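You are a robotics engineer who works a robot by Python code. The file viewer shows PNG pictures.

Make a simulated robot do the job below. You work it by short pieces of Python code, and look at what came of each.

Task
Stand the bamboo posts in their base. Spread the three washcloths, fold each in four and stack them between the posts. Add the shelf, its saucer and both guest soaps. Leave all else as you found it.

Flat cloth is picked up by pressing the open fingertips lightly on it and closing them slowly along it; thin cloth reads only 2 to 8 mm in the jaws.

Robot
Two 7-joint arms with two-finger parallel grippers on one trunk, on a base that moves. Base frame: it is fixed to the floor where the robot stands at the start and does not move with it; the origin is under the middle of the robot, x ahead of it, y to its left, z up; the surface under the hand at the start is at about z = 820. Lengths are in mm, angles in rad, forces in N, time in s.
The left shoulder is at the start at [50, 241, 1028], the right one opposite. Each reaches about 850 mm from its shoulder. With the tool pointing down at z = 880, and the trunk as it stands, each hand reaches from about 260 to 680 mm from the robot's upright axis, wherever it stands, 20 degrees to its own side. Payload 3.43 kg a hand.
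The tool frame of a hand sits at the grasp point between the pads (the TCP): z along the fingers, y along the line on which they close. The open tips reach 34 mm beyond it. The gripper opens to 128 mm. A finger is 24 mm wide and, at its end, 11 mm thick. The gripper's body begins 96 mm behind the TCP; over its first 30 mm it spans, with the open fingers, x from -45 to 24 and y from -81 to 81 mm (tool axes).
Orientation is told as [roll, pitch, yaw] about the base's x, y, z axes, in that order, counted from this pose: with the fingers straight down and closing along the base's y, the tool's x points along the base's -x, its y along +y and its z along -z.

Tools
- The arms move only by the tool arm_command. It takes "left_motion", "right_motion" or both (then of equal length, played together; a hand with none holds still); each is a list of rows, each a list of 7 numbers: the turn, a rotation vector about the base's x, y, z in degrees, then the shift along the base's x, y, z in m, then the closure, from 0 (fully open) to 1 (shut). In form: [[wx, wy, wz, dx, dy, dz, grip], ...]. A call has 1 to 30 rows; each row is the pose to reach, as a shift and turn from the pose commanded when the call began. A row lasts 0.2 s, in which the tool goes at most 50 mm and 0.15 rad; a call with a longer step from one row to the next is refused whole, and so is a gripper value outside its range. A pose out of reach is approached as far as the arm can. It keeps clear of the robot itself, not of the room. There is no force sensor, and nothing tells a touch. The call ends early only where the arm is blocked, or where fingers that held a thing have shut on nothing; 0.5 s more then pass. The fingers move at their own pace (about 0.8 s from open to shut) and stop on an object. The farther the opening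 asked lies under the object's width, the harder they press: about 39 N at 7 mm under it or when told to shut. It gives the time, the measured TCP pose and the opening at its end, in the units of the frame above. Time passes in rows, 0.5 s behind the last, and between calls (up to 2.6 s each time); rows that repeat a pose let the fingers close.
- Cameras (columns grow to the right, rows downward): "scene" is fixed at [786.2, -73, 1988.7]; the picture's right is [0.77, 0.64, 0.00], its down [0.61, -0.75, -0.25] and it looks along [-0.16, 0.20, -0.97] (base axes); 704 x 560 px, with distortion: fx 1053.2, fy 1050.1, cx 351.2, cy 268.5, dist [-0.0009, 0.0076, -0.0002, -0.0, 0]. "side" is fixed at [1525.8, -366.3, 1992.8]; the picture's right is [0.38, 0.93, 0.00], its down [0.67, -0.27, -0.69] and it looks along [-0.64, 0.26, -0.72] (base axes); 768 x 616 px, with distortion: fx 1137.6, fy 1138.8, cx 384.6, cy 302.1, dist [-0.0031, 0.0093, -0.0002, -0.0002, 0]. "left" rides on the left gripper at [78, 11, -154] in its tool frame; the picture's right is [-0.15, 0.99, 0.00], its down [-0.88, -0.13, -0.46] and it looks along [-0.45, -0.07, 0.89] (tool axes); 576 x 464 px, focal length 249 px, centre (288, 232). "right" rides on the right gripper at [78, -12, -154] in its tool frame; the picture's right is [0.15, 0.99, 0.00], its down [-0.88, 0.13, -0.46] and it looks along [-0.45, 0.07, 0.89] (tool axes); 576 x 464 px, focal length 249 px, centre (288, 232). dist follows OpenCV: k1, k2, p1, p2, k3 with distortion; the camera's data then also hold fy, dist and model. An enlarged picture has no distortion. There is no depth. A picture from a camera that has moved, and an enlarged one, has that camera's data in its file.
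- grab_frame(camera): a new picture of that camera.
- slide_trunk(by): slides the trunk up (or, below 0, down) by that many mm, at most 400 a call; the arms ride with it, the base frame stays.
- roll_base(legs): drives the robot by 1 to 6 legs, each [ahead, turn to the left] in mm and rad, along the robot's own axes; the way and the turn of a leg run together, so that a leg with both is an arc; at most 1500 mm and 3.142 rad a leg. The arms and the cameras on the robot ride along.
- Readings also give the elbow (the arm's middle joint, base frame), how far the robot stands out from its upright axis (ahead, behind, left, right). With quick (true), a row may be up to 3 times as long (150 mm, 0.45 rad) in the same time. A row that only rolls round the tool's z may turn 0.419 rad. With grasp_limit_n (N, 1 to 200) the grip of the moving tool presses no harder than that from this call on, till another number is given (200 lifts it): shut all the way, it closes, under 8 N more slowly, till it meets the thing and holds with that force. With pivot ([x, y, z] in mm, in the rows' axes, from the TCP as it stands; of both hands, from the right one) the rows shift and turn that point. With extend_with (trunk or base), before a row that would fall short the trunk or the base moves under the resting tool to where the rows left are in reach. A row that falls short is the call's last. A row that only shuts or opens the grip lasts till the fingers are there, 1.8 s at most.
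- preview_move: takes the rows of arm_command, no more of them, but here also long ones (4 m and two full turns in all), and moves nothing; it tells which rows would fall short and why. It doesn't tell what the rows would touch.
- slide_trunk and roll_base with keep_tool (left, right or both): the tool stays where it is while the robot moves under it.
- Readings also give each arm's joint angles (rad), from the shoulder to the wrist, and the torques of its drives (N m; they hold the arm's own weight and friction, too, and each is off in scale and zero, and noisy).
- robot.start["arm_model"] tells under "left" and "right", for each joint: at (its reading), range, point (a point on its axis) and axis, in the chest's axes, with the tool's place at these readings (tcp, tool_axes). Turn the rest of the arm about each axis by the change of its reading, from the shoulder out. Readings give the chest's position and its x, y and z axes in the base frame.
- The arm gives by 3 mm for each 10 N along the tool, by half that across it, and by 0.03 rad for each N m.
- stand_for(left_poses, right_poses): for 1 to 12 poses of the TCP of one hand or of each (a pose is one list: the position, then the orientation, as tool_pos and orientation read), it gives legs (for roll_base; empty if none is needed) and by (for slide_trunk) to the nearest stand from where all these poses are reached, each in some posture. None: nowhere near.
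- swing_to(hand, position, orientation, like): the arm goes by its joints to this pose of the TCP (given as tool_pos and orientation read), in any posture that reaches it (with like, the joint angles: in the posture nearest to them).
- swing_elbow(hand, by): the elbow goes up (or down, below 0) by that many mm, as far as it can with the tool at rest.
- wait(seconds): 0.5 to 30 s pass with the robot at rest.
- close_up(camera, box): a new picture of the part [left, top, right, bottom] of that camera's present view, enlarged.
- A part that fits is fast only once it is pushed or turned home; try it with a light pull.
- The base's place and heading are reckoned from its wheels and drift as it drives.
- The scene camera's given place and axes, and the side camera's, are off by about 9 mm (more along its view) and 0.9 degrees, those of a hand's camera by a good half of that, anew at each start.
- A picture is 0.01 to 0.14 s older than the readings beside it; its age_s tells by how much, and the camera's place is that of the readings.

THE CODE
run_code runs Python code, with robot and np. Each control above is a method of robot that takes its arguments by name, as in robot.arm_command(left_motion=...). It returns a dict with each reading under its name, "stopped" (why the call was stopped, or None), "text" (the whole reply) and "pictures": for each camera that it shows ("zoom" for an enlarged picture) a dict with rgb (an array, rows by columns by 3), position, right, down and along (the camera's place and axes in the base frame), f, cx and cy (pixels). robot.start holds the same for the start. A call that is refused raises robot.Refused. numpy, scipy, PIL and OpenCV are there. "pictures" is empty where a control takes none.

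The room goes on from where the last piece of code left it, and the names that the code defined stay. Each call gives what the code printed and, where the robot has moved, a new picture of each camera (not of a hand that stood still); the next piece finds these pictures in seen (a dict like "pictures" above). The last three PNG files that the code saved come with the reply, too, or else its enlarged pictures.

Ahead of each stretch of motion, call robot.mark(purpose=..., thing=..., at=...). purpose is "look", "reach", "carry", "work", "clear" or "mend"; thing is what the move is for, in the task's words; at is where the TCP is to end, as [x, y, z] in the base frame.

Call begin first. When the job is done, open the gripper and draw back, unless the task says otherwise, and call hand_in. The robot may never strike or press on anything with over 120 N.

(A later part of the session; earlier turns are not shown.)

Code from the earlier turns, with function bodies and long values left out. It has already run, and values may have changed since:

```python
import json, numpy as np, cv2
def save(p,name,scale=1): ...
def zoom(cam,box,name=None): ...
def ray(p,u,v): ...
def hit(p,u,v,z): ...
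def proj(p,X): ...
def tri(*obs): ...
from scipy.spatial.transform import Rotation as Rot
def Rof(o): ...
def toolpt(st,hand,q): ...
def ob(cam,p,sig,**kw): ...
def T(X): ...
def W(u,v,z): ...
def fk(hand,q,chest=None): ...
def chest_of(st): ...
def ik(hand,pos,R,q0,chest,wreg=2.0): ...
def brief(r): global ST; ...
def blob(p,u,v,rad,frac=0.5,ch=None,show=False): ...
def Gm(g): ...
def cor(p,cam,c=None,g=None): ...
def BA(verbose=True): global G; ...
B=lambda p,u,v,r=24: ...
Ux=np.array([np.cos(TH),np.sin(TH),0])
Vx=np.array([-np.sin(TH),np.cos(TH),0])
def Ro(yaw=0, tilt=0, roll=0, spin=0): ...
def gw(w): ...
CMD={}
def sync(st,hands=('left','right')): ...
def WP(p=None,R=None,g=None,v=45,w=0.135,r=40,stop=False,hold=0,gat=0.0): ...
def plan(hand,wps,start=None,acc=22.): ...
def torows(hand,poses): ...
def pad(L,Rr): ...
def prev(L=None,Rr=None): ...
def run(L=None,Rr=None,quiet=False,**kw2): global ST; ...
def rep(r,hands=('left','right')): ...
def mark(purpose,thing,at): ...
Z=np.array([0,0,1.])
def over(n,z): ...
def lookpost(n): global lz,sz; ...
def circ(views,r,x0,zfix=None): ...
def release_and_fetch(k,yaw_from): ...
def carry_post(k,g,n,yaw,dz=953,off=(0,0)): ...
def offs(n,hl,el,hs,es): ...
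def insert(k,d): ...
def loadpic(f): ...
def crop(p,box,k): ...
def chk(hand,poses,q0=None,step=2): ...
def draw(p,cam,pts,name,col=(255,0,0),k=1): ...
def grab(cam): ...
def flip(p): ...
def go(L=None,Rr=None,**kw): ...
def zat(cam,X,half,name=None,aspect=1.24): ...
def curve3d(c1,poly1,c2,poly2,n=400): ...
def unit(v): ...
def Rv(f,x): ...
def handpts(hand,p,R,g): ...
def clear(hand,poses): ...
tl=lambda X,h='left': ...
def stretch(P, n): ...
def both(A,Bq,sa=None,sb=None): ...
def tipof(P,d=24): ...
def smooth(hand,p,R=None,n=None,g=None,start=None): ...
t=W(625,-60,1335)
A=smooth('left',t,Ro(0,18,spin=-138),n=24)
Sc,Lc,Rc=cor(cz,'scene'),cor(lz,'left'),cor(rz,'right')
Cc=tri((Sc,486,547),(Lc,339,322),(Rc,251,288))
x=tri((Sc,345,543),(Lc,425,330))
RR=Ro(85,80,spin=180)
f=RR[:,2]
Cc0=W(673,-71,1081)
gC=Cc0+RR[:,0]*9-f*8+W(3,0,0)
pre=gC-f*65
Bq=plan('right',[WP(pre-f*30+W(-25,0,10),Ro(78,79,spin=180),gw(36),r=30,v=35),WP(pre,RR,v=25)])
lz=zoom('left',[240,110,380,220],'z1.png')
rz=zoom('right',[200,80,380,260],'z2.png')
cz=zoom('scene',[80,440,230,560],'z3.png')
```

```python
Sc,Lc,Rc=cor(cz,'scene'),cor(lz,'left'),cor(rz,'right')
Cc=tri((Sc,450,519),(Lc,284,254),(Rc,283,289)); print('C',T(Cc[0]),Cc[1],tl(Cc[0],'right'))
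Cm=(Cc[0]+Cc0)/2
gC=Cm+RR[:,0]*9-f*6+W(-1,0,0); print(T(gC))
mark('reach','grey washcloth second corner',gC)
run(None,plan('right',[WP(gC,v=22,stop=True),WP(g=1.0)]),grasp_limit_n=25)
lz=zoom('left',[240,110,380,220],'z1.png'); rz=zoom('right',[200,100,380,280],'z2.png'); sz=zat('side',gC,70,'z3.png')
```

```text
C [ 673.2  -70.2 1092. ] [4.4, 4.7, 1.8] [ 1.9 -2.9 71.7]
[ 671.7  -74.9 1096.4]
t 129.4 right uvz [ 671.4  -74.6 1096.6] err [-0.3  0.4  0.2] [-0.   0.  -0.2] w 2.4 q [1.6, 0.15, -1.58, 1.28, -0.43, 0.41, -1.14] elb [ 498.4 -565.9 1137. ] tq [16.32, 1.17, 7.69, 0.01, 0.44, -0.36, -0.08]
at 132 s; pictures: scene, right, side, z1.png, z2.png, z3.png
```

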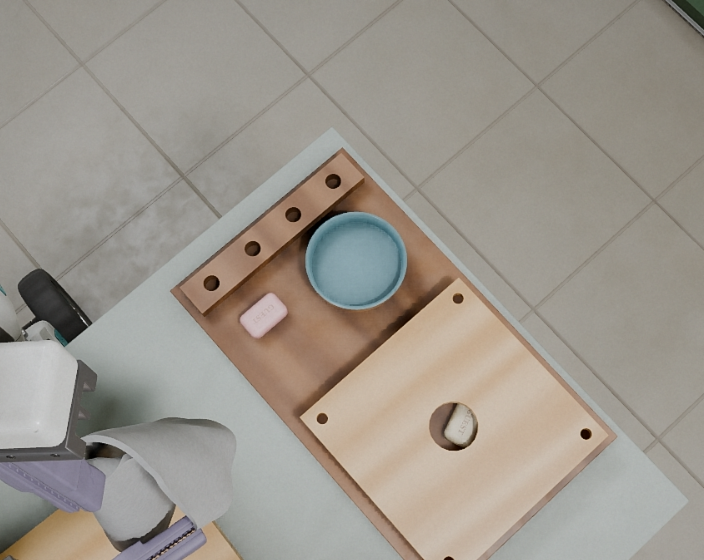

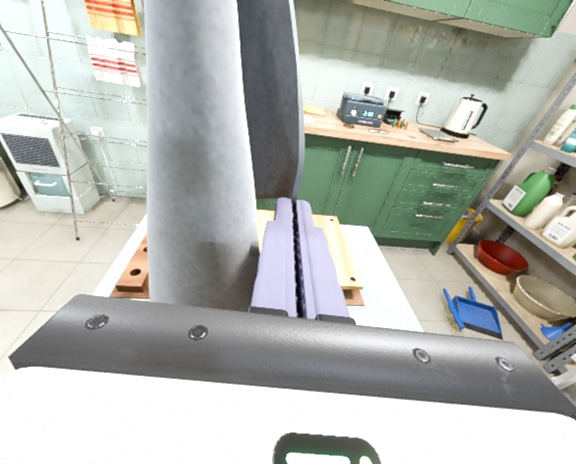

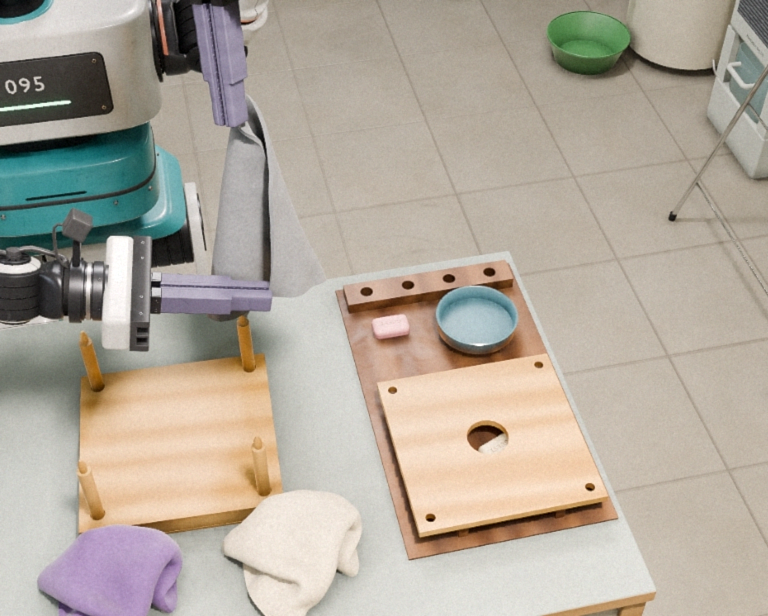

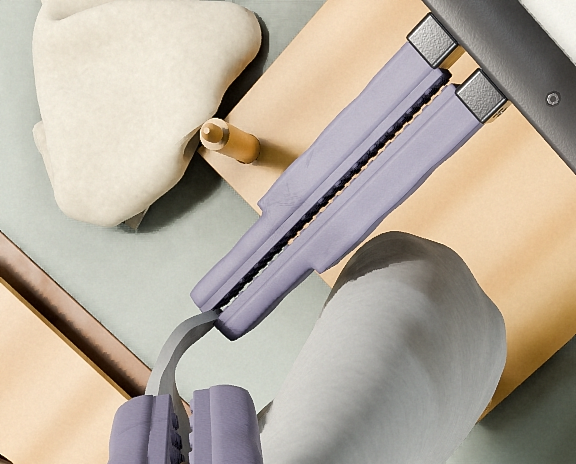

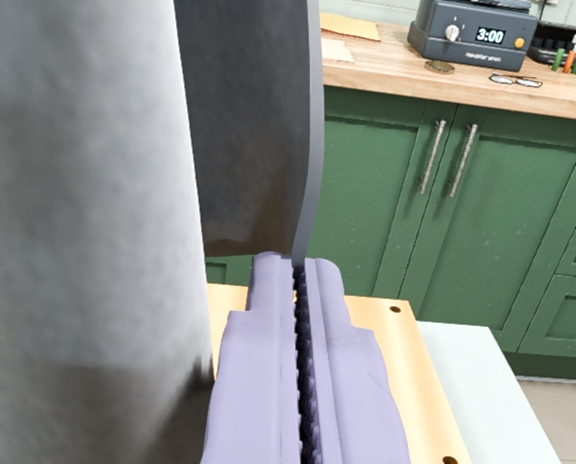

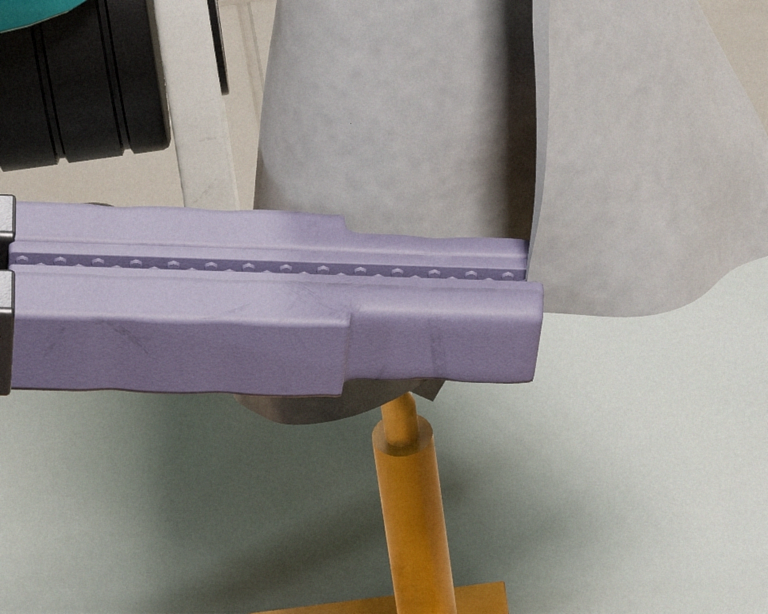

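```python
p=CMD['right'][0].copy(); t=p+W(13,0,0)
mark('mend','grey washcloth second corner',t+f*10)
run(None,plan('right',[WP(t,v=8,stop=True),WP(g=gw(26),hold=1),WP(t+f*10,v=6)]))
lz=zoom('left',[240,110,380,220],'z1.png'); rz=zoom('right',[200,100,380,280],'z2.png'); sz=zat('side',gC,70,'z3.png')
```

```text
t 133.8 right uvz [ 684.7  -65.1 1094.8] err [-0.9 -0.   0.1] [-0.1  0.1 -0.1] w 26.4 q [1.58, 0.1, -1.56, 1.18, -0.43, 0.46, -1.17] elb [ 499.7 -548.4 1131. ] tq [15.84, 1.04, 6.8, 0.12, 0.47, -0.5, -0.01]
at 135 s; pictures: scene, right, side, z1.png, z2.png, z3.png
```

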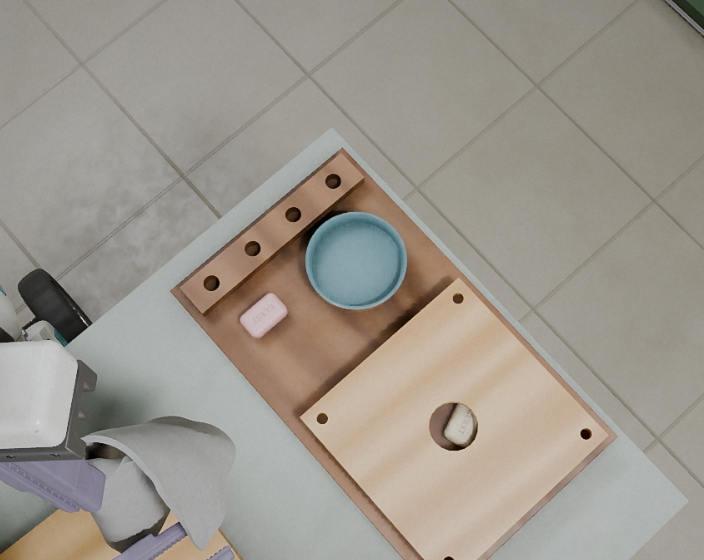

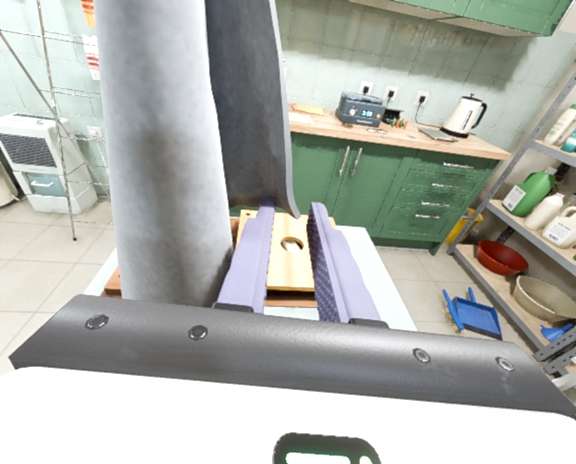

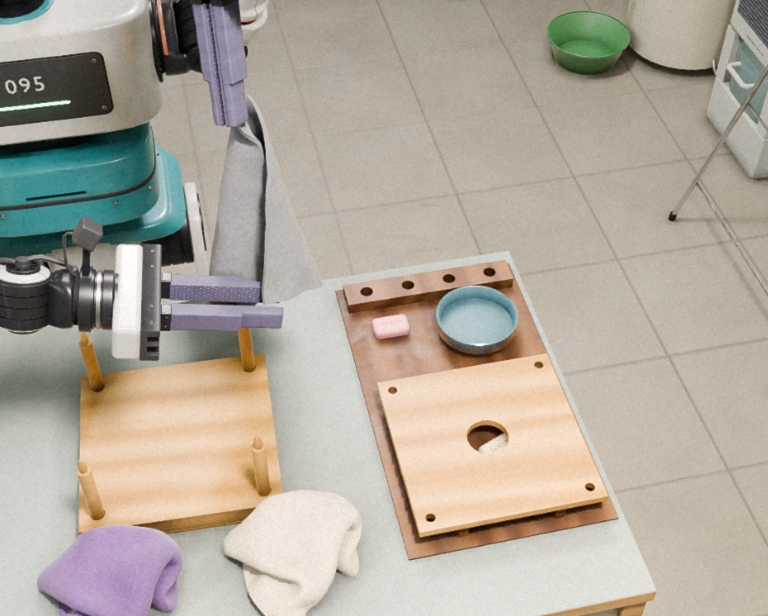

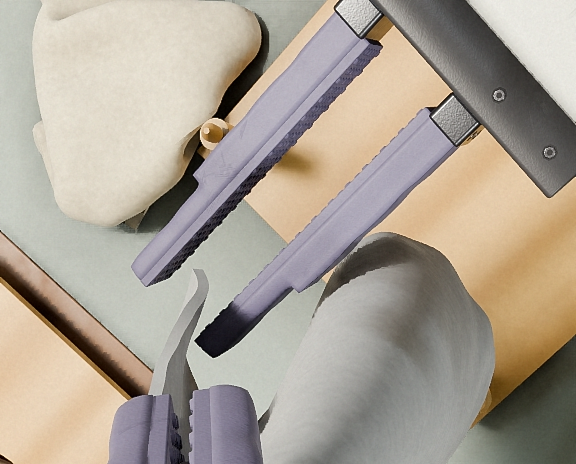

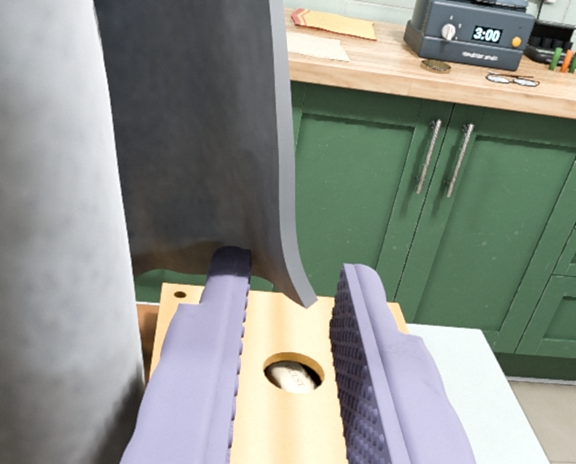

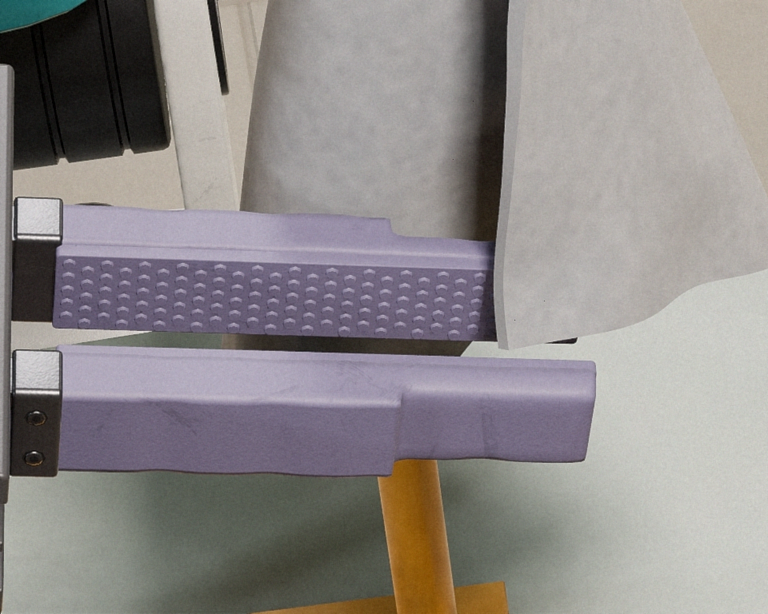

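```python
Dc,Lc,Rc=cor(sz,'side'),cor(lz,'left'),cor(rz,'right')
Cc=tri((Dc,505,348),(Rc,311,303)); print('C',T(Cc[0]),Cc[1],tl(Cc[0],'right'))
t=CMD['right'][0]+f*4+Z*3
run(None,plan('right',[WP(t,v=5,stop=True),WP(g=1.0)]),grasp_limit_n=25)
kL=np.array([10,0,8.]); kR=np.array([-6,0,10.])
def slerp(Ra,Rb,s): return Rot.from_rotvec(Rot.from_matrix(Rb@Ra.T).as_rotvec()*s).as_matrix()@Ra
def ss(t): t=np.clip(t,0,1); return t*t*(3-2*t)
def trap(t,a=.18):
    t=np.clip(t,0,1); v=1/(1-a)
    return v*t*t/(2*a) if t<a else (1-v*(1-t)**2/(2*a) if t>1-a else v*(t-a/2))
B0=CMD['left'][0]+CMD['left'][1]@kL; C0=CMD['right'][0]+CMD['right'][1]@kR; print(T(B0),T(C0),np.linalg.norm(B0-C0))
B1=W(690,-322,1275); d0=C0-B0; d1=W(0,-262,0); N=36
RR0=CMD['right'][1]; A=[];Bq=[]
for j in range(1,N+1):
    s=trap(j/N); s2=ss(j/N)
    Rl=Ro(0,18+27*s2,spin=-138+228*s); Rr_=slerp(RR0,Ro(0,45,spin=90),s2)
    Bt=B0+(B1-B0)*np.array([1,1,0])*ss(j/N*1.0)+Z*(B1-B0)[2]*ss(2*j/N-1)
    k=ss(j/N*1.15); ax=np.cross(unit(d0),unit(d1)); ang=np.arccos(unit(d0)@unit(d1))
    d=Rot.from_rotvec(unit(ax)*ang*k).apply(unit(d0))*(np.linalg.norm(d0)*(1-s2)+262*s2)
    A.append((Bt-Rl@kL,Rl,1.0)); Bq.append((Bt+d-Rr_@kR,Rr_,1.0))
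def steps(hand,P):
    P=[CMD[hand]]+list(P); return max(np.linalg.norm(a[0]-b[0]) for a,b in zip(P,P[1:])),max(Rot.from_matrix(a[1]@b[1].T).magnitude() for a,b in zip(P,P[1:]))
print(steps('left',A),steps('right',Bq)); chk('left',A);chk('right',Bq)
pv=prev(A,Bq)
```

```text
C [ 690.1  -50.2 1096.9] [0.1, 0.1] [ 4.9  3.3 14.6]
t 136.9 right uvz [ 685.7  -60.9 1097.2] err [-0.2  0.3  0.2] [-0.   0.2 -0.2] w 2.6 q [1.59, 0.08, -1.56, 1.16, -0.43, 0.46, -1.16] elb [ 500.  -544.3 1133. ] tq [16.58, 0.8, 6.93, -0.04, 0.37, -0.41, -0.07]
[ 634.5  -66.7 1329.7] [ 686.7  -52.4 1089.3] 246.36406812547733
(np.float64(12.152882063876469), 0.13621929116265286) (np.float64(27.827461988690917), 0.0641152173971827)
left ik worst 0.0 q [2.46, 0.02, -1.74, 1.16, 1.72, -1.47, -0.43] elbow [ 397.4  -68.7 1366.1]
right ik worst 0.0 q [2.78, 0.75, -2.22, 1.57, -1.24, 1.23, -0.92] elbow [ 281.  -734.6 1345.7]
36 rows: left hand would fall short: row 23 (row 23: the arm would meet the robot's body; short by 15.0 mm and 4.451 rad; another posture of the arm reaches the last pose; with extend_with the robot looks for a place from which the rows are in reach)
at 138 s; pictures: scene, right, side
```

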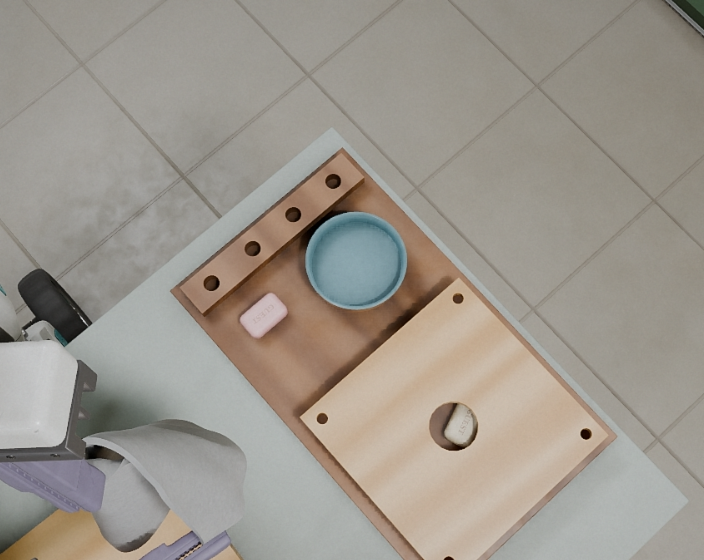

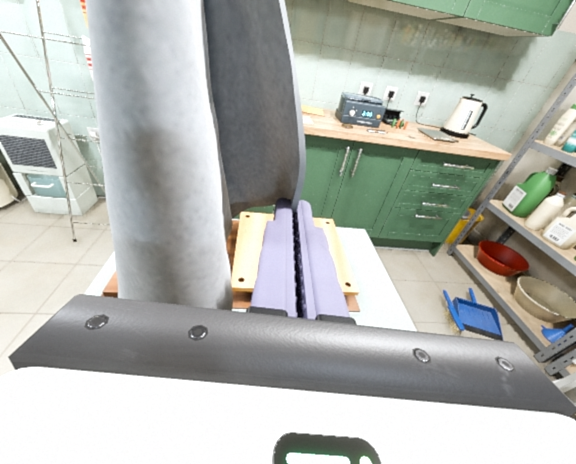

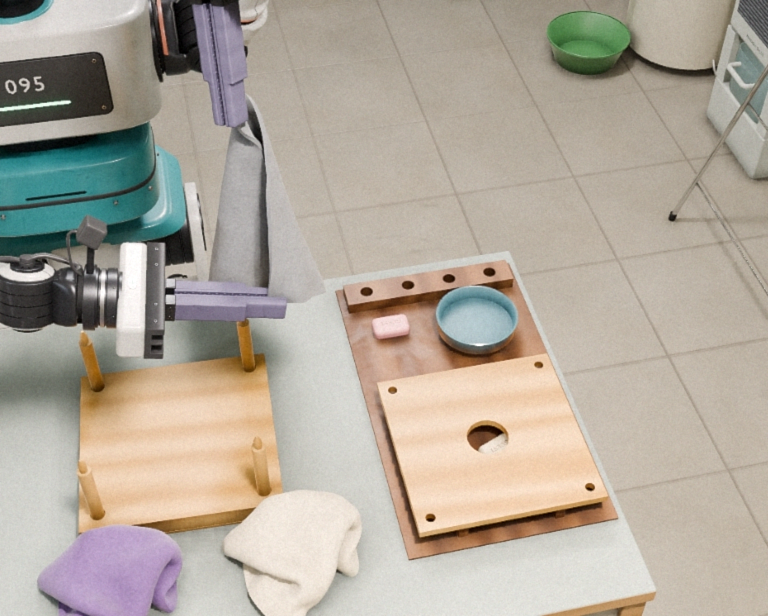

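```python
def torows(hand,poses):
    p0,Rr,_=CMD[hand]; out=[]; last=np.zeros(3)
    for p,R,g in poses:
        rv=Rot.from_matrix(R@Rr.T).as_rotvec(); n=np.linalg.norm(rv)
        if n>1e-6:
            alt=rv/n*(n-2*np.pi)
            if np.linalg.norm(alt-last)<np.linalg.norm(rv-last): rv=alt
        last=rv; out.append([float(x) for x in np.r_[np.degrees(rv),(p-p0)/1000,g]])
    return out
pv=prev(A,Bq)
assert 'every row' in pv['text']
mark('work','grey washcloth',A[-1][0])
run(A,Bq)
l0=grab('left'); r0=grab('right'); save(l0,'z1.png',1.5); save(r0,'z2.png',1.5)
```

```text
36 rows: every row is in reach
t 145.9 left uvz [ 684.6 -331.4 1280.4] err [ 0.3  0.6 -0.3] [-0.2  0.1  0.2] w 2.8 q [2.45, 0.02, -1.73, 1.16, 1.71, -1.48, -0.42] elb [ 398.8  -67.4 1365. ] tq [10.51, 3.75, 3.57, -3.71, -0.88, 0.2, -0.01]
t 145.9 right uvz [ 682.8 -578.3 1282.3] err [-0.2 -0.3  0.2] [ 0.3 -0.1  0. ] w 2.6 q [2.66, 0.81, -2.02, 1.57, -1.35, 1.34, -0.89] elb [ 299.7 -746.8 1324. ] tq [10.53, -4.53, 5.31, -3.83, -0.56, -0.64, -0.01]
at 147 s; pictures: scene, right, left, side, z1.png, z2.png
```

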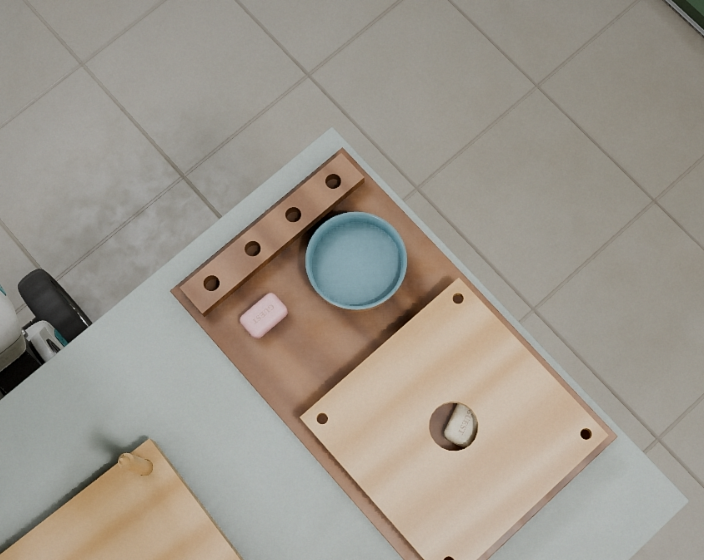

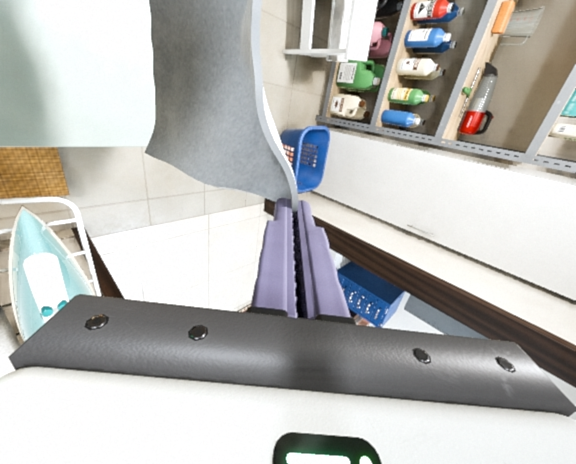

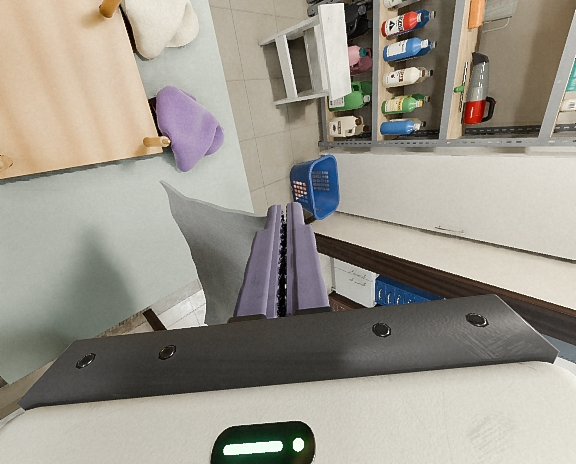

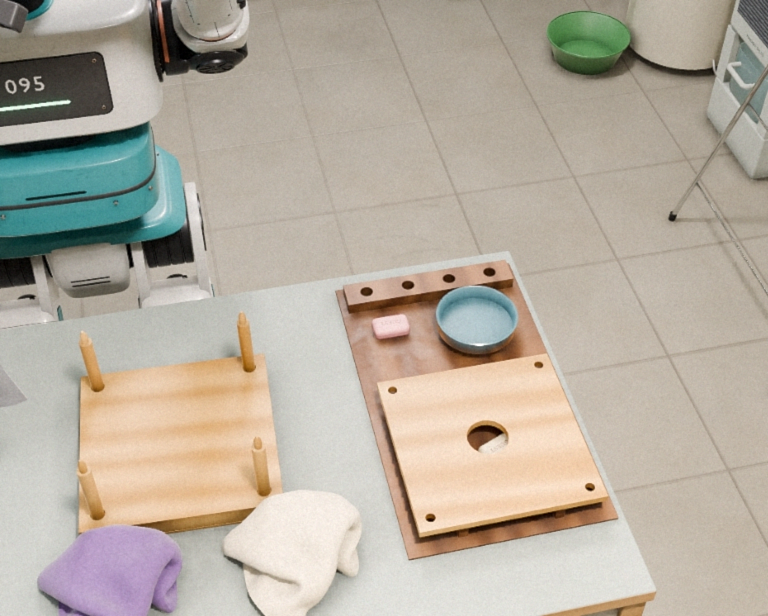

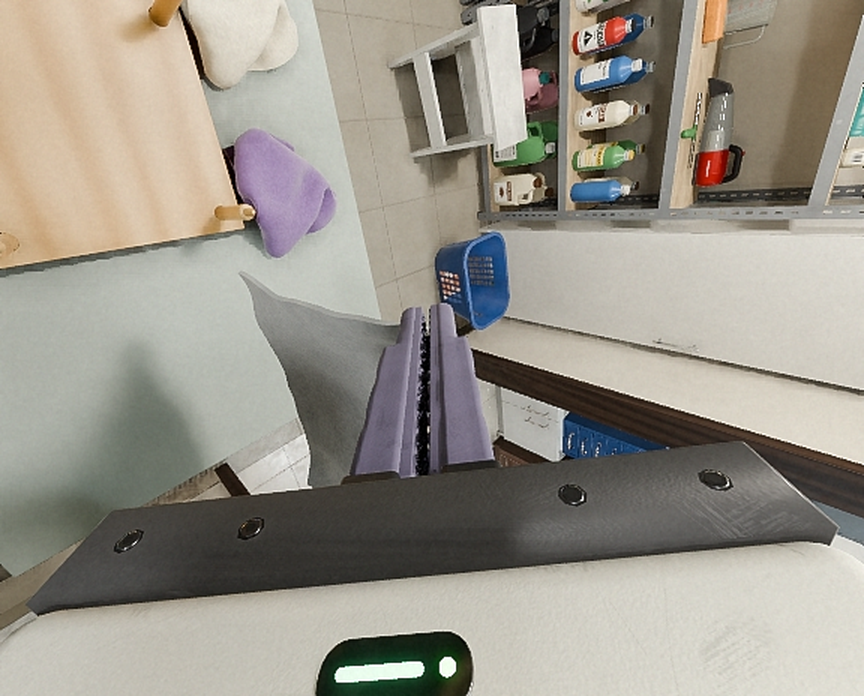

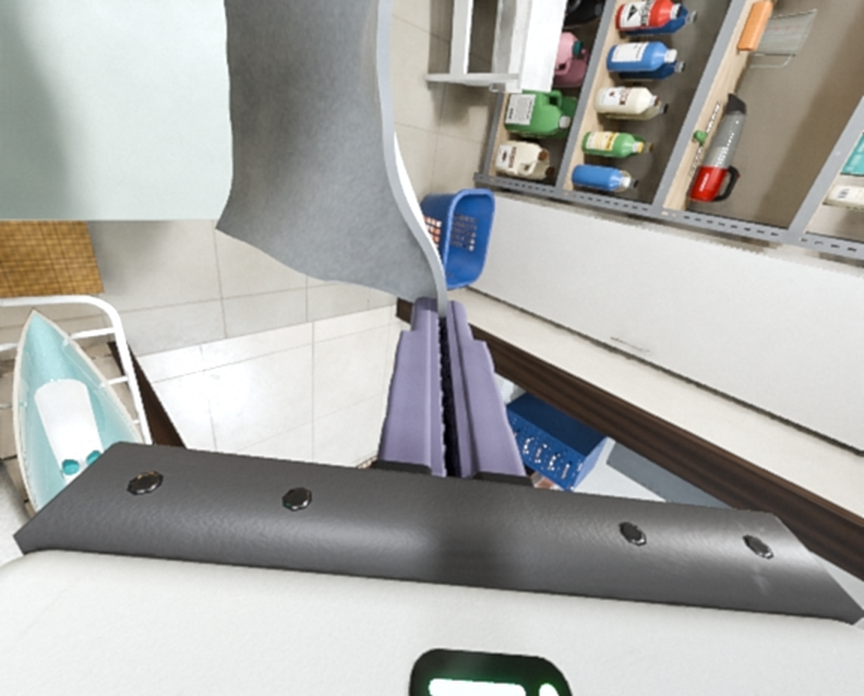

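```python
lz=zoom('left',[120,140,300,330],'z1.png'); sz=zoom('side',[0,330,130,430],'z2.png')
l0=grab('left'); s0=grab('side'); r0=grab('right')
x=tri((cor(l0,'left'),161,180),(cor(s0,'side'),26,399)); print(T(x[0]),x[1])
for z in (x[0][2],): print('right bottom',T(hit(cor(r0,'right'),145,152,z)), 'mid',T(hit(cor(r0,'right'),153,50,z)),T(hit(cor(l0,'left'),195,265,z)))
print(T(CMD['left'][0]+CMD['left'][1]@kL))
```

```text
[ 696.4 -319.8 1013.7] [1.2, 1.2]
right bottom [ 681.7 -584.4 1013.7] mid [ 701.8 -469.5 1013.7] [ 700.3 -466.2 1013.7]
[ 690. -322. 1275.]
at 147 s; pictures: z1.png, z2.png
```

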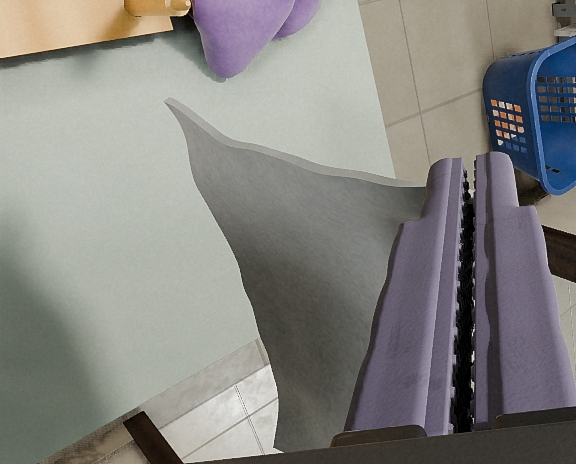

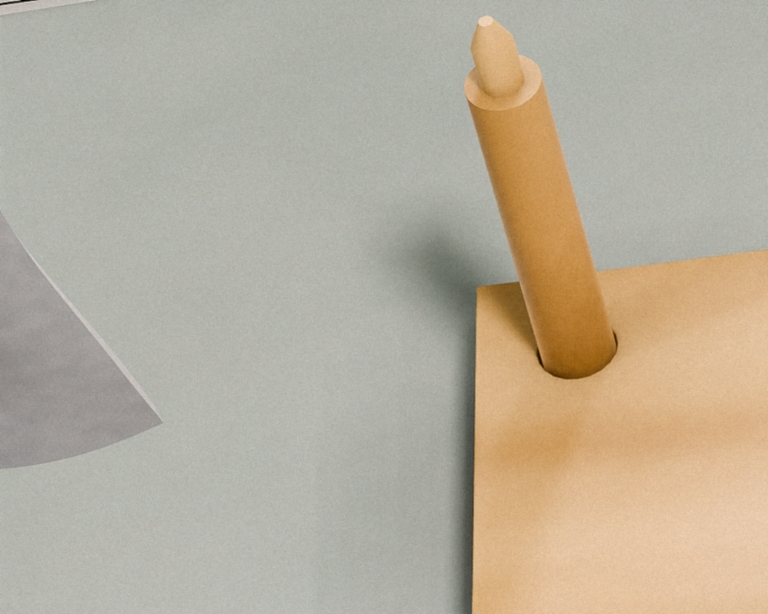

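```python
from scipy.interpolate import PchipInterpolator
def curve(keys,speeds,acc=14.):
    # keys: rows of numbers, first three a position; speeds in mm per row at the keys
    K=np.array(keys,float); s=np.r_[0,np.cumsum(np.maximum(np.linalg.norm(np.diff(K[:,:3],axis=0),axis=1),1e-3))]
    F=PchipInterpolator(s,K); x=np.linspace(0,s[-1],1500); Pp=F(x); d=np.maximum(np.linalg.norm(np.diff(Pp[:,:3],axis=0),axis=1),1e-6)
    v=np.interp(x,s,speeds); v[0]=min(v[0],4); v[-1]=min(v[-1],3)
    for k in range(len(d)): v[k+1]=min(v[k+1],np.sqrt(v[k]**2+2*acc*d[k]))
    for k in range(len(d))[::-1]: v[k]=min(v[k],np.sqrt(v[k+1]**2+2*acc*d[k]))
    t=np.r_[0,np.cumsum(2*d/(v[1:]+v[:-1]))]; N=int(np.ceil(t[-1]))
    return F(np.interp(np.arange(1,N+1)*t[-1]/N,t,x))
kR=np.array([2,0,11.])
def laypath(kL,kR,width,hang=263):
    b=T(CMD['left'][0]+CMD['left'][1]@kL); c=T(CMD['right'][0]+CMD['right'][1]@kR); w0=b[1]-c[1]; zc=819+hang
    K=curve([[*b,45,w0],[755,-325,zc+60,45,width],[748,-325,zc+8,45,width],[690,-325,zc-25,45,width],[600,-325,zc-100,42,width],[510,-325,888,32,width],[461,-325,856,25,width]],[35,30,22,26,30,26,16])
    A=[];Bq=[]
    for u,v,z,tilt,w in K:
        R=Ro(0,tilt,spin=90); A.append((W(u,v,z)-R@kL,R,1.0)); Bq.append((W(u,v-w,z)-R@kR,R,1.0))
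    return A,Bq
A,Bq=laypath(kL,kR,265)
print(steps('left',A),steps('right',Bq)); chk('left',A);chk('right',Bq); clear('left',A)
mark('work','grey washcloth',A[-1][0])
go(A,Bq)
```

```text
(np.float64(32.643423050228755), 0.04465521548528177) (np.float64(32.871284214001214), 0.04465521548528177)
left ik worst 0.0 q [1.99, -0.14, -1.98, 2.13, 1.34, -1.24, 0.76] elbow [ 478.1 -117.1 1245.8]
right ik worst 40.9 q [2.26, 1.51, -2.5, 2.49, -2.05, 1.17, -0.53] elbow [ 218.5 -841.7 1135.7]
left post clearance 49 lowest body z 921
23 rows: right hand would fall short: row 18, 19, 20, 21, 22, 23 (row 18: joint 4 at its end (1 is at the shoulder); short by 29.0 mm and 0.035 rad; the last pose is in reach with the trunk moved by 100.0 mm; with extend_with the robot looks for a place from which the rows are in reach)
Traceback (most recent call last):
  File "code56", line 23, in <module>
    go(A,Bq)
    ~~^^^^^^
  File "code36", line 4, in go
    assert 'every row' in pv['text'], 'preview'
           ^^^^^^^^^^^^^^^^^^^^^^^^^
AssertionError: preview
at 147 s; pictures: scene, side
```

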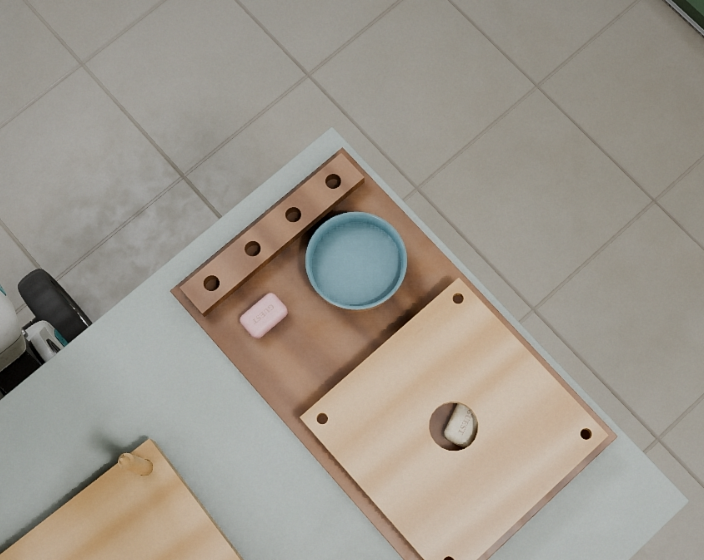

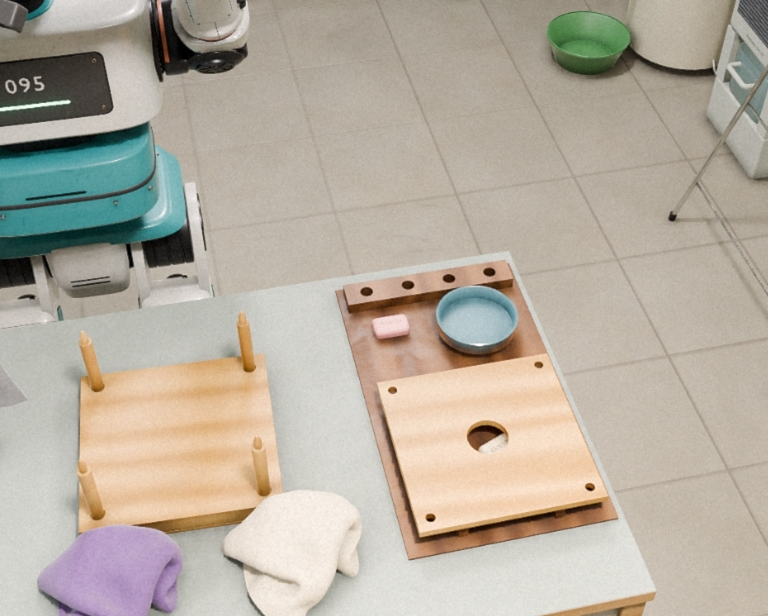

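```python
def laypath(kL,kR,width,hang=263,vL=-325):
    b=T(CMD['left'][0]+CMD['left'][1]@kL); c=T(CMD['right'][0]+CMD['right'][1]@kR); w0=b[1]-c[1]; zc=819+hang
    K=curve([[*b,45,w0],[755,vL,zc+60,40,width],[748,vL,zc+8,37,width],[690,vL,zc-25,32,width],[600,vL,zc-100,23,width],[512,vL,890,15,width],[466,vL,855,10,width]],[35,30,22,26,30,26,16])
    A=[];Bq=[]
    for u,v,z,tilt,w in K:
        R=Ro(0,tilt,spin=90); A.append((W(u,v,z)-R@kL,R,1.0)); Bq.append((W(u,v-w,z)-R@kR,R,1.0))
    return A,Bq
A,Bq=laypath(kL,kR,265)
chk('left',A);chk('right',Bq); clear('left',A)
mark('work','grey washcloth',A[-1][0])
go(A,Bq)
```

```text
left ik worst 0.0 q [1.96, -0.01, -1.97, 2.0, 1.61, -1.12, 0.4] elbow [ 488.   -77.9 1237.2]
right ik worst 0.0 q [2.31, 1.33, -2.49, 2.46, -1.78, 1.23, -0.49] elbow [ 258.4 -832.  1174. ]
left post clearance 49 lowest body z 945
23 rows: every row is in reach
t 152.0 left uvz [ 463.8 -334.9  863.1] err [-0.8  0.1  0.2] [-0.2 -0.   0. ] w 2.8 q [1.96, -0.02, -1.97, 2.0, 1.61, -1.11, 0.41] elb [ 486.7  -78.5 1240. ] tq [9.78, 2.27, 5.19, -1.22, -0.04, -0.17, -0.03]
t 152.0 right uvz [ 463.2 -591.8  865.7] err [-0.9  0.2 -0.1] [-0.3 -0.2 -0. ] w 2.6 q [2.01, 1.39, -2.17, 2.46, -1.81, 1.32, -0.5] elb [ 254.4 -836.2 1149. ] tq [6.74, -1.87, 5.17, 0.73, -0.07, 0.05, -0.09]
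at 152 s; pictures: scene, right, left, side
```

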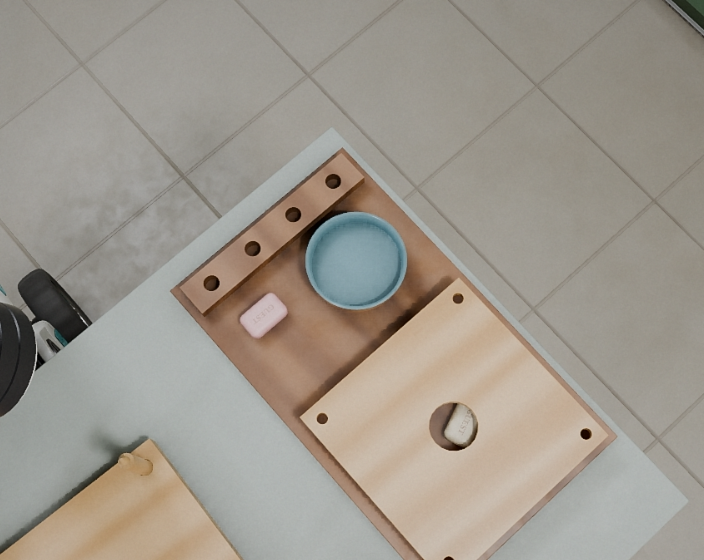

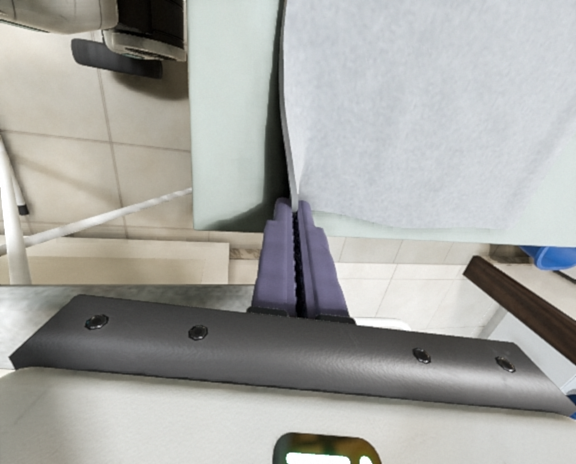

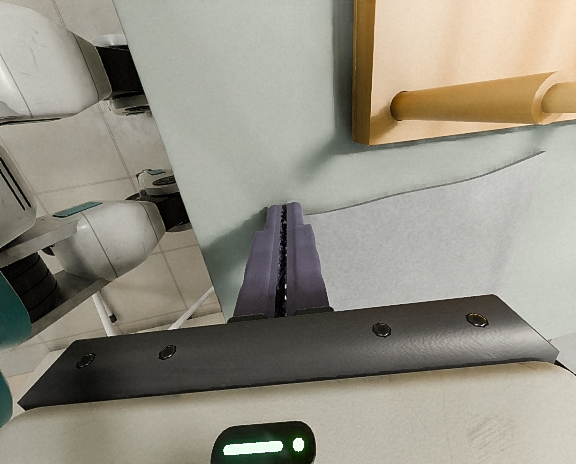

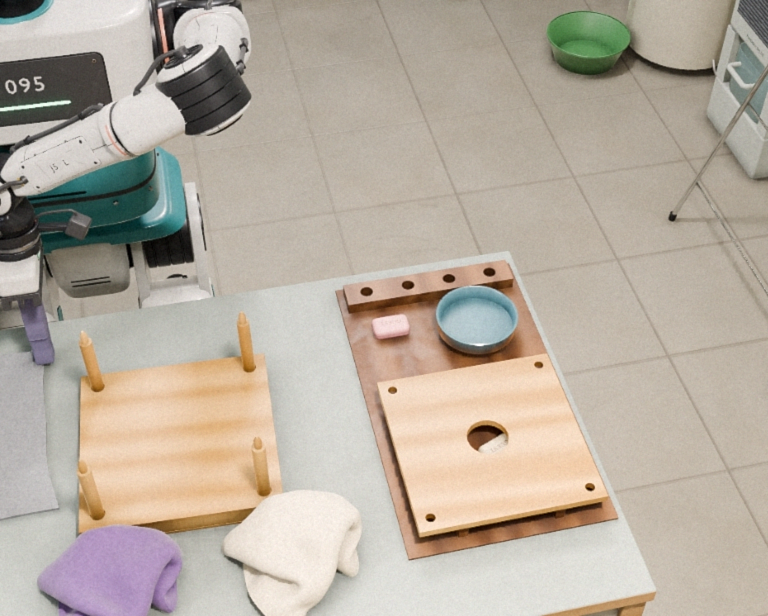

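```python
RD=Ro(-90,0)
def tipW(u,v,z,R): return W(u,v,z)-R[:,2]*34
mark('clear','grey washcloth',tipW(468,-338,845,RD))
A=plan('left',[WP(CMD['left'][0]+Z*2,g=gw(60),hold=1),WP(tipW(468,-338,845,RD),RD,v=8)])
Bq=plan('right',[WP(CMD['right'][0]+Z*1,g=gw(60),hold=1),WP(tipW(468,-590,845,RD),RD,v=8)])
run(A,Bq)
sz=zoom('side',[0,320,200,540],'z1.png')
```

```text
t 153.3 left uvz [ 467.2 -337.4  879.1] err [-0.8  0.6  0.1] [-0.2  0.   0.2] w 60.2 q [1.91, 0.05, -1.9, 1.88, 1.82, -1.18, 0.17] elb [ 494.5  -58.  1224. ] tq [10.14, 1.59, 5.63, -0.78, -0.15, -0.03, -0.02]
t 153.3 right uvz [ 467.6 -589.8  879.3] err [-0.4  0.2  0.3] [-0.  -0.1 -0. ] w 59.5 q [2.02, 1.27, -2.12, 2.31, -1.55, 1.4, -0.58] elb [ 287.  -824.8 1166. ] tq [7.25, -2.28, 5.52, -0.36, 0.0, 0.01, -0.08]
at 153 s; pictures: scene, right, left, side, z1.png
```

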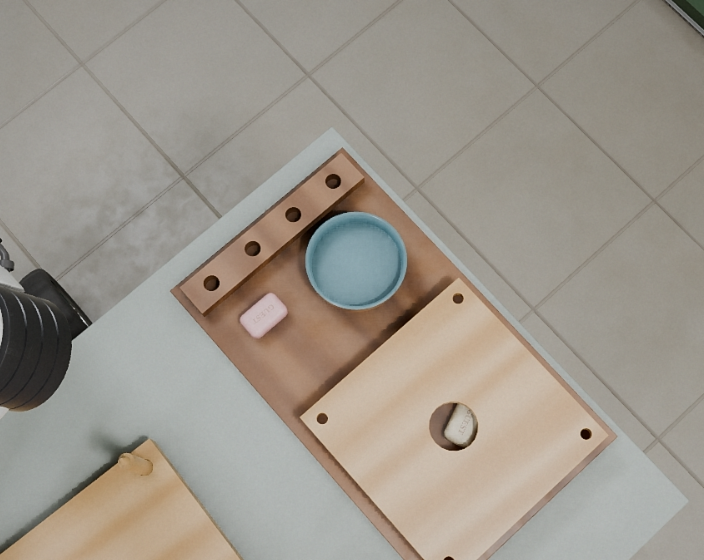

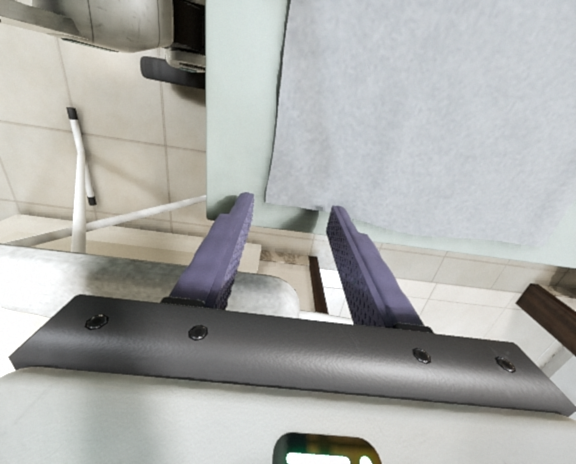

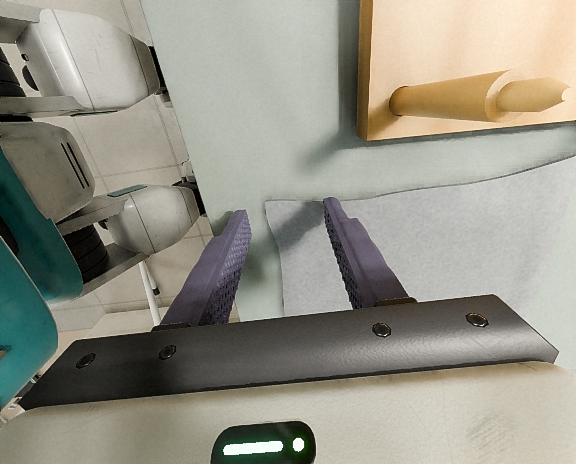

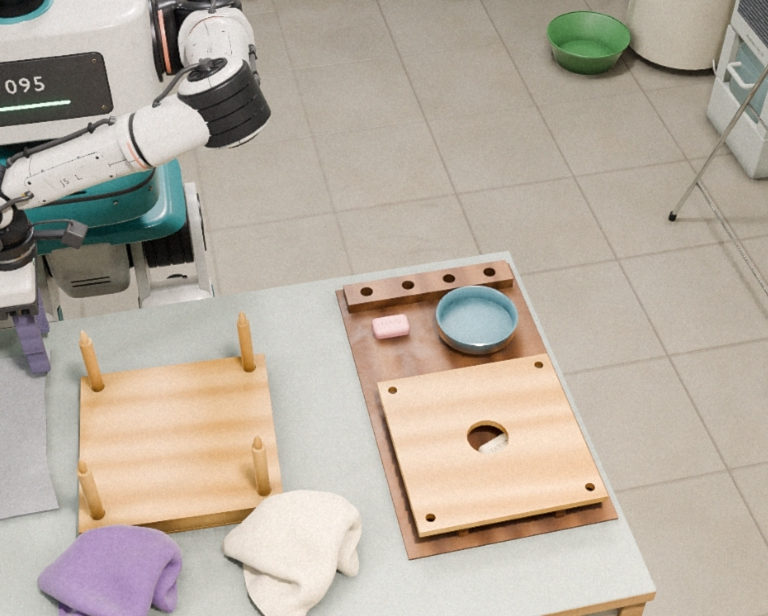

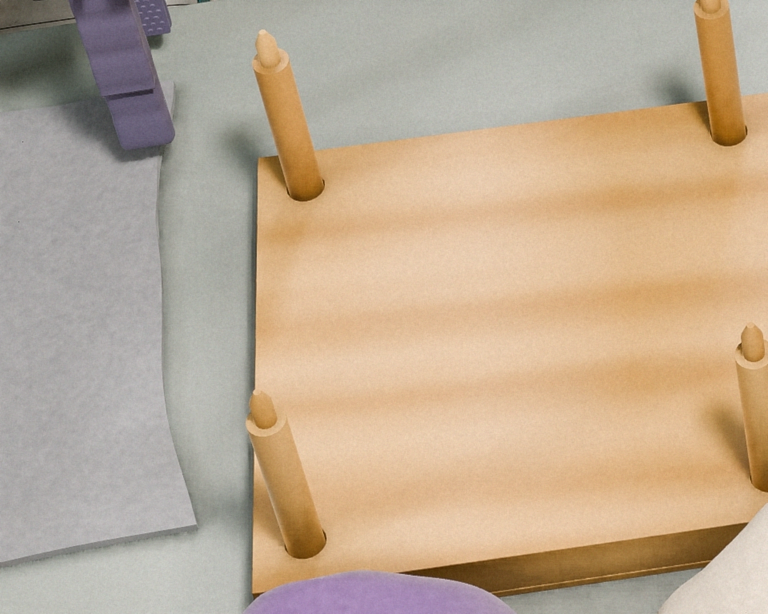

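```python
def topview(p,cam,z=823,box=(400,800,-660,-260),k=1.5,grid=50):
    # picture of the plane z: u upward, v to the left
    c=cor(p,cam); u=np.arange(box[1],box[0],-1/k); v=np.arange(box[3],box[2],-1/k); UU,VV=np.meshgrid(u,v,indexing='ij')
    X=UU[...,None]*Ux+VV[...,None]*Vx+Z*z; q=(proj(c,X)-.5).astype(np.float32)
    im=cv2.remap(p['rgb'].astype(np.uint8),q[...,0],q[...,1],cv2.INTER_CUBIC); im[((X-c['position'])@c['along'])<=0]=0
    im=np.ascontiguousarray(im)
    for a in range(int(np.ceil(box[0]/grid))*grid,box[1],grid):
        y=int((box[1]-a)*k); cv2.putText(im,str(a),(2,y-2),0,.38,(255,0,0),1)
        for b in range(int(np.ceil(box[2]/grid))*grid,box[3],grid):
            x=int((box[3]-b)*k); cv2.drawMarker(im,(x,y),(255,0,0),cv2.MARKER_CROSS,7,1)
    for b in range(int(np.ceil(box[2]/grid))*grid,box[3],grid): cv2.putText(im,str(b),(int((box[3]-b)*k)-16,12),0,.38,(255,0,0),1)
    return im
save(np.hstack([topview(seen['left'],'left'),topview(seen['right'],'right')]),'z1.png')
Lc,Rc,Dc=cor(seen['left'],'left'),cor(seen['right'],'right'),cor(sz,'side')
print('NL',T(hit(Lc,264.5,201,823)),T(hit(Dc,174,83,823)),'FL',T(hit(Dc,195,524,823)),'NR',T(hit(Rc,266,203,823)),'FR',T(hit(Rc,541,246,823)))
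print([T(hit(Dc,*uv,823)) for uv in [(158,230),(161,380),(0,560),(0,113)]])
```

```text
NL [ 447.7 -328.5  823. ] [ 448.6 -329.8  823. ] FL [ 709.8 -325.4  823. ] NR [ 445.6 -592.8  823. ] FR [ 711.8 -596.8  823. ]
[array([ 540.4, -338.7,  823. ]), array([ 628.6, -338.6,  823. ]), array([ 710.3, -407.4,  823. ]), array([ 450.2, -412.3,  823. ])]
at 153 s; pictures: z1.png
```

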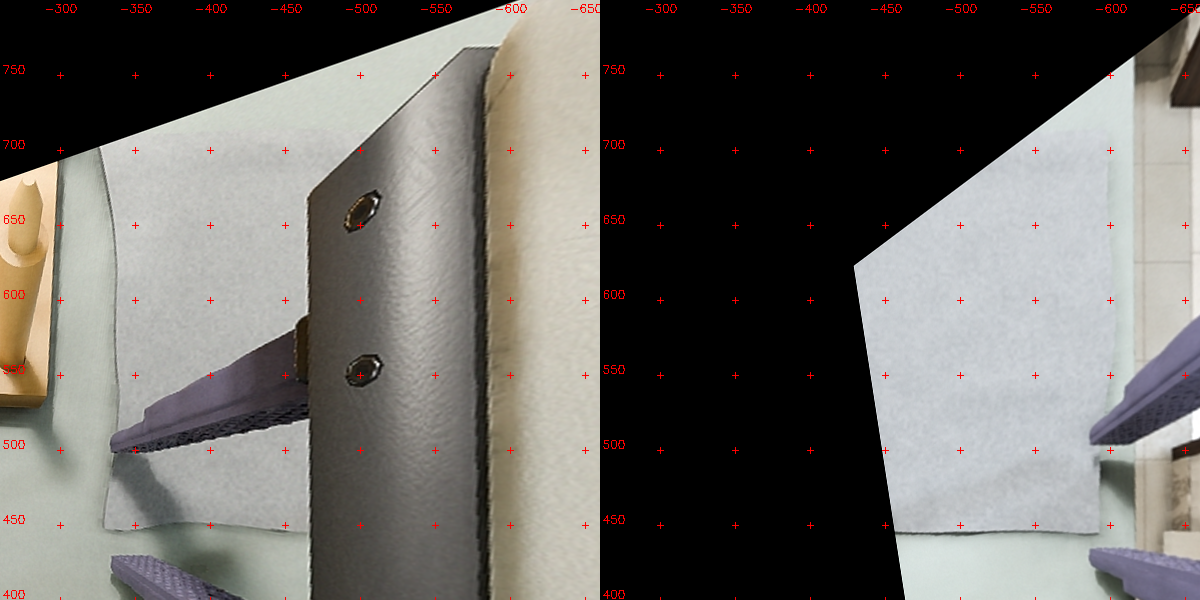

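```python
uP=485
tL=tipW(uP,-348,820.8,RD); tR=tipW(uP-1,-579,820.8,RD)
mark('reach','grey washcloth near corners',tL)
A=plan('left',[WP(tL+Z*12,g=gw(50),r=8,v=12),WP(tL,v=5)]); Bq=plan('right',[WP(tR+Z*12,g=gw(50),r=8,v=12),WP(tR,v=5)])
run(A,Bq)
lz=zoom('left',[200,130,400,290],'z1.png'); rz=zoom('right',[200,130,400,290],'z2.png')
```

```text
t 154.7 left uvz [ 484.5 -347.4  857.9] err [-0.5  0.6  3.1] [-0.  -0.1  0. ] w 50.2 q [1.86, 0.01, -1.95, 1.78, 1.8, -1.16, 0.12] elb [ 497.6  -70.7 1210. ] tq [9.57, 1.04, 3.97, -0.47, -0.21, 0.23, 0.06]
t 154.7 right uvz [ 483.4 -578.8  857.4] err [-0.6  0.2  2.6] [-0.3  0.  -0. ] w 50.5 q [1.95, 1.18, -2.13, 2.25, -1.59, 1.32, -0.56] elb [ 313.7 -814.5 1168. ] tq [6.65, -2.39, 4.21, -0.02, 0.09, -0.49, 0.02]
at 155 s; pictures: scene, right, left, side, z1.png, z2.png
```

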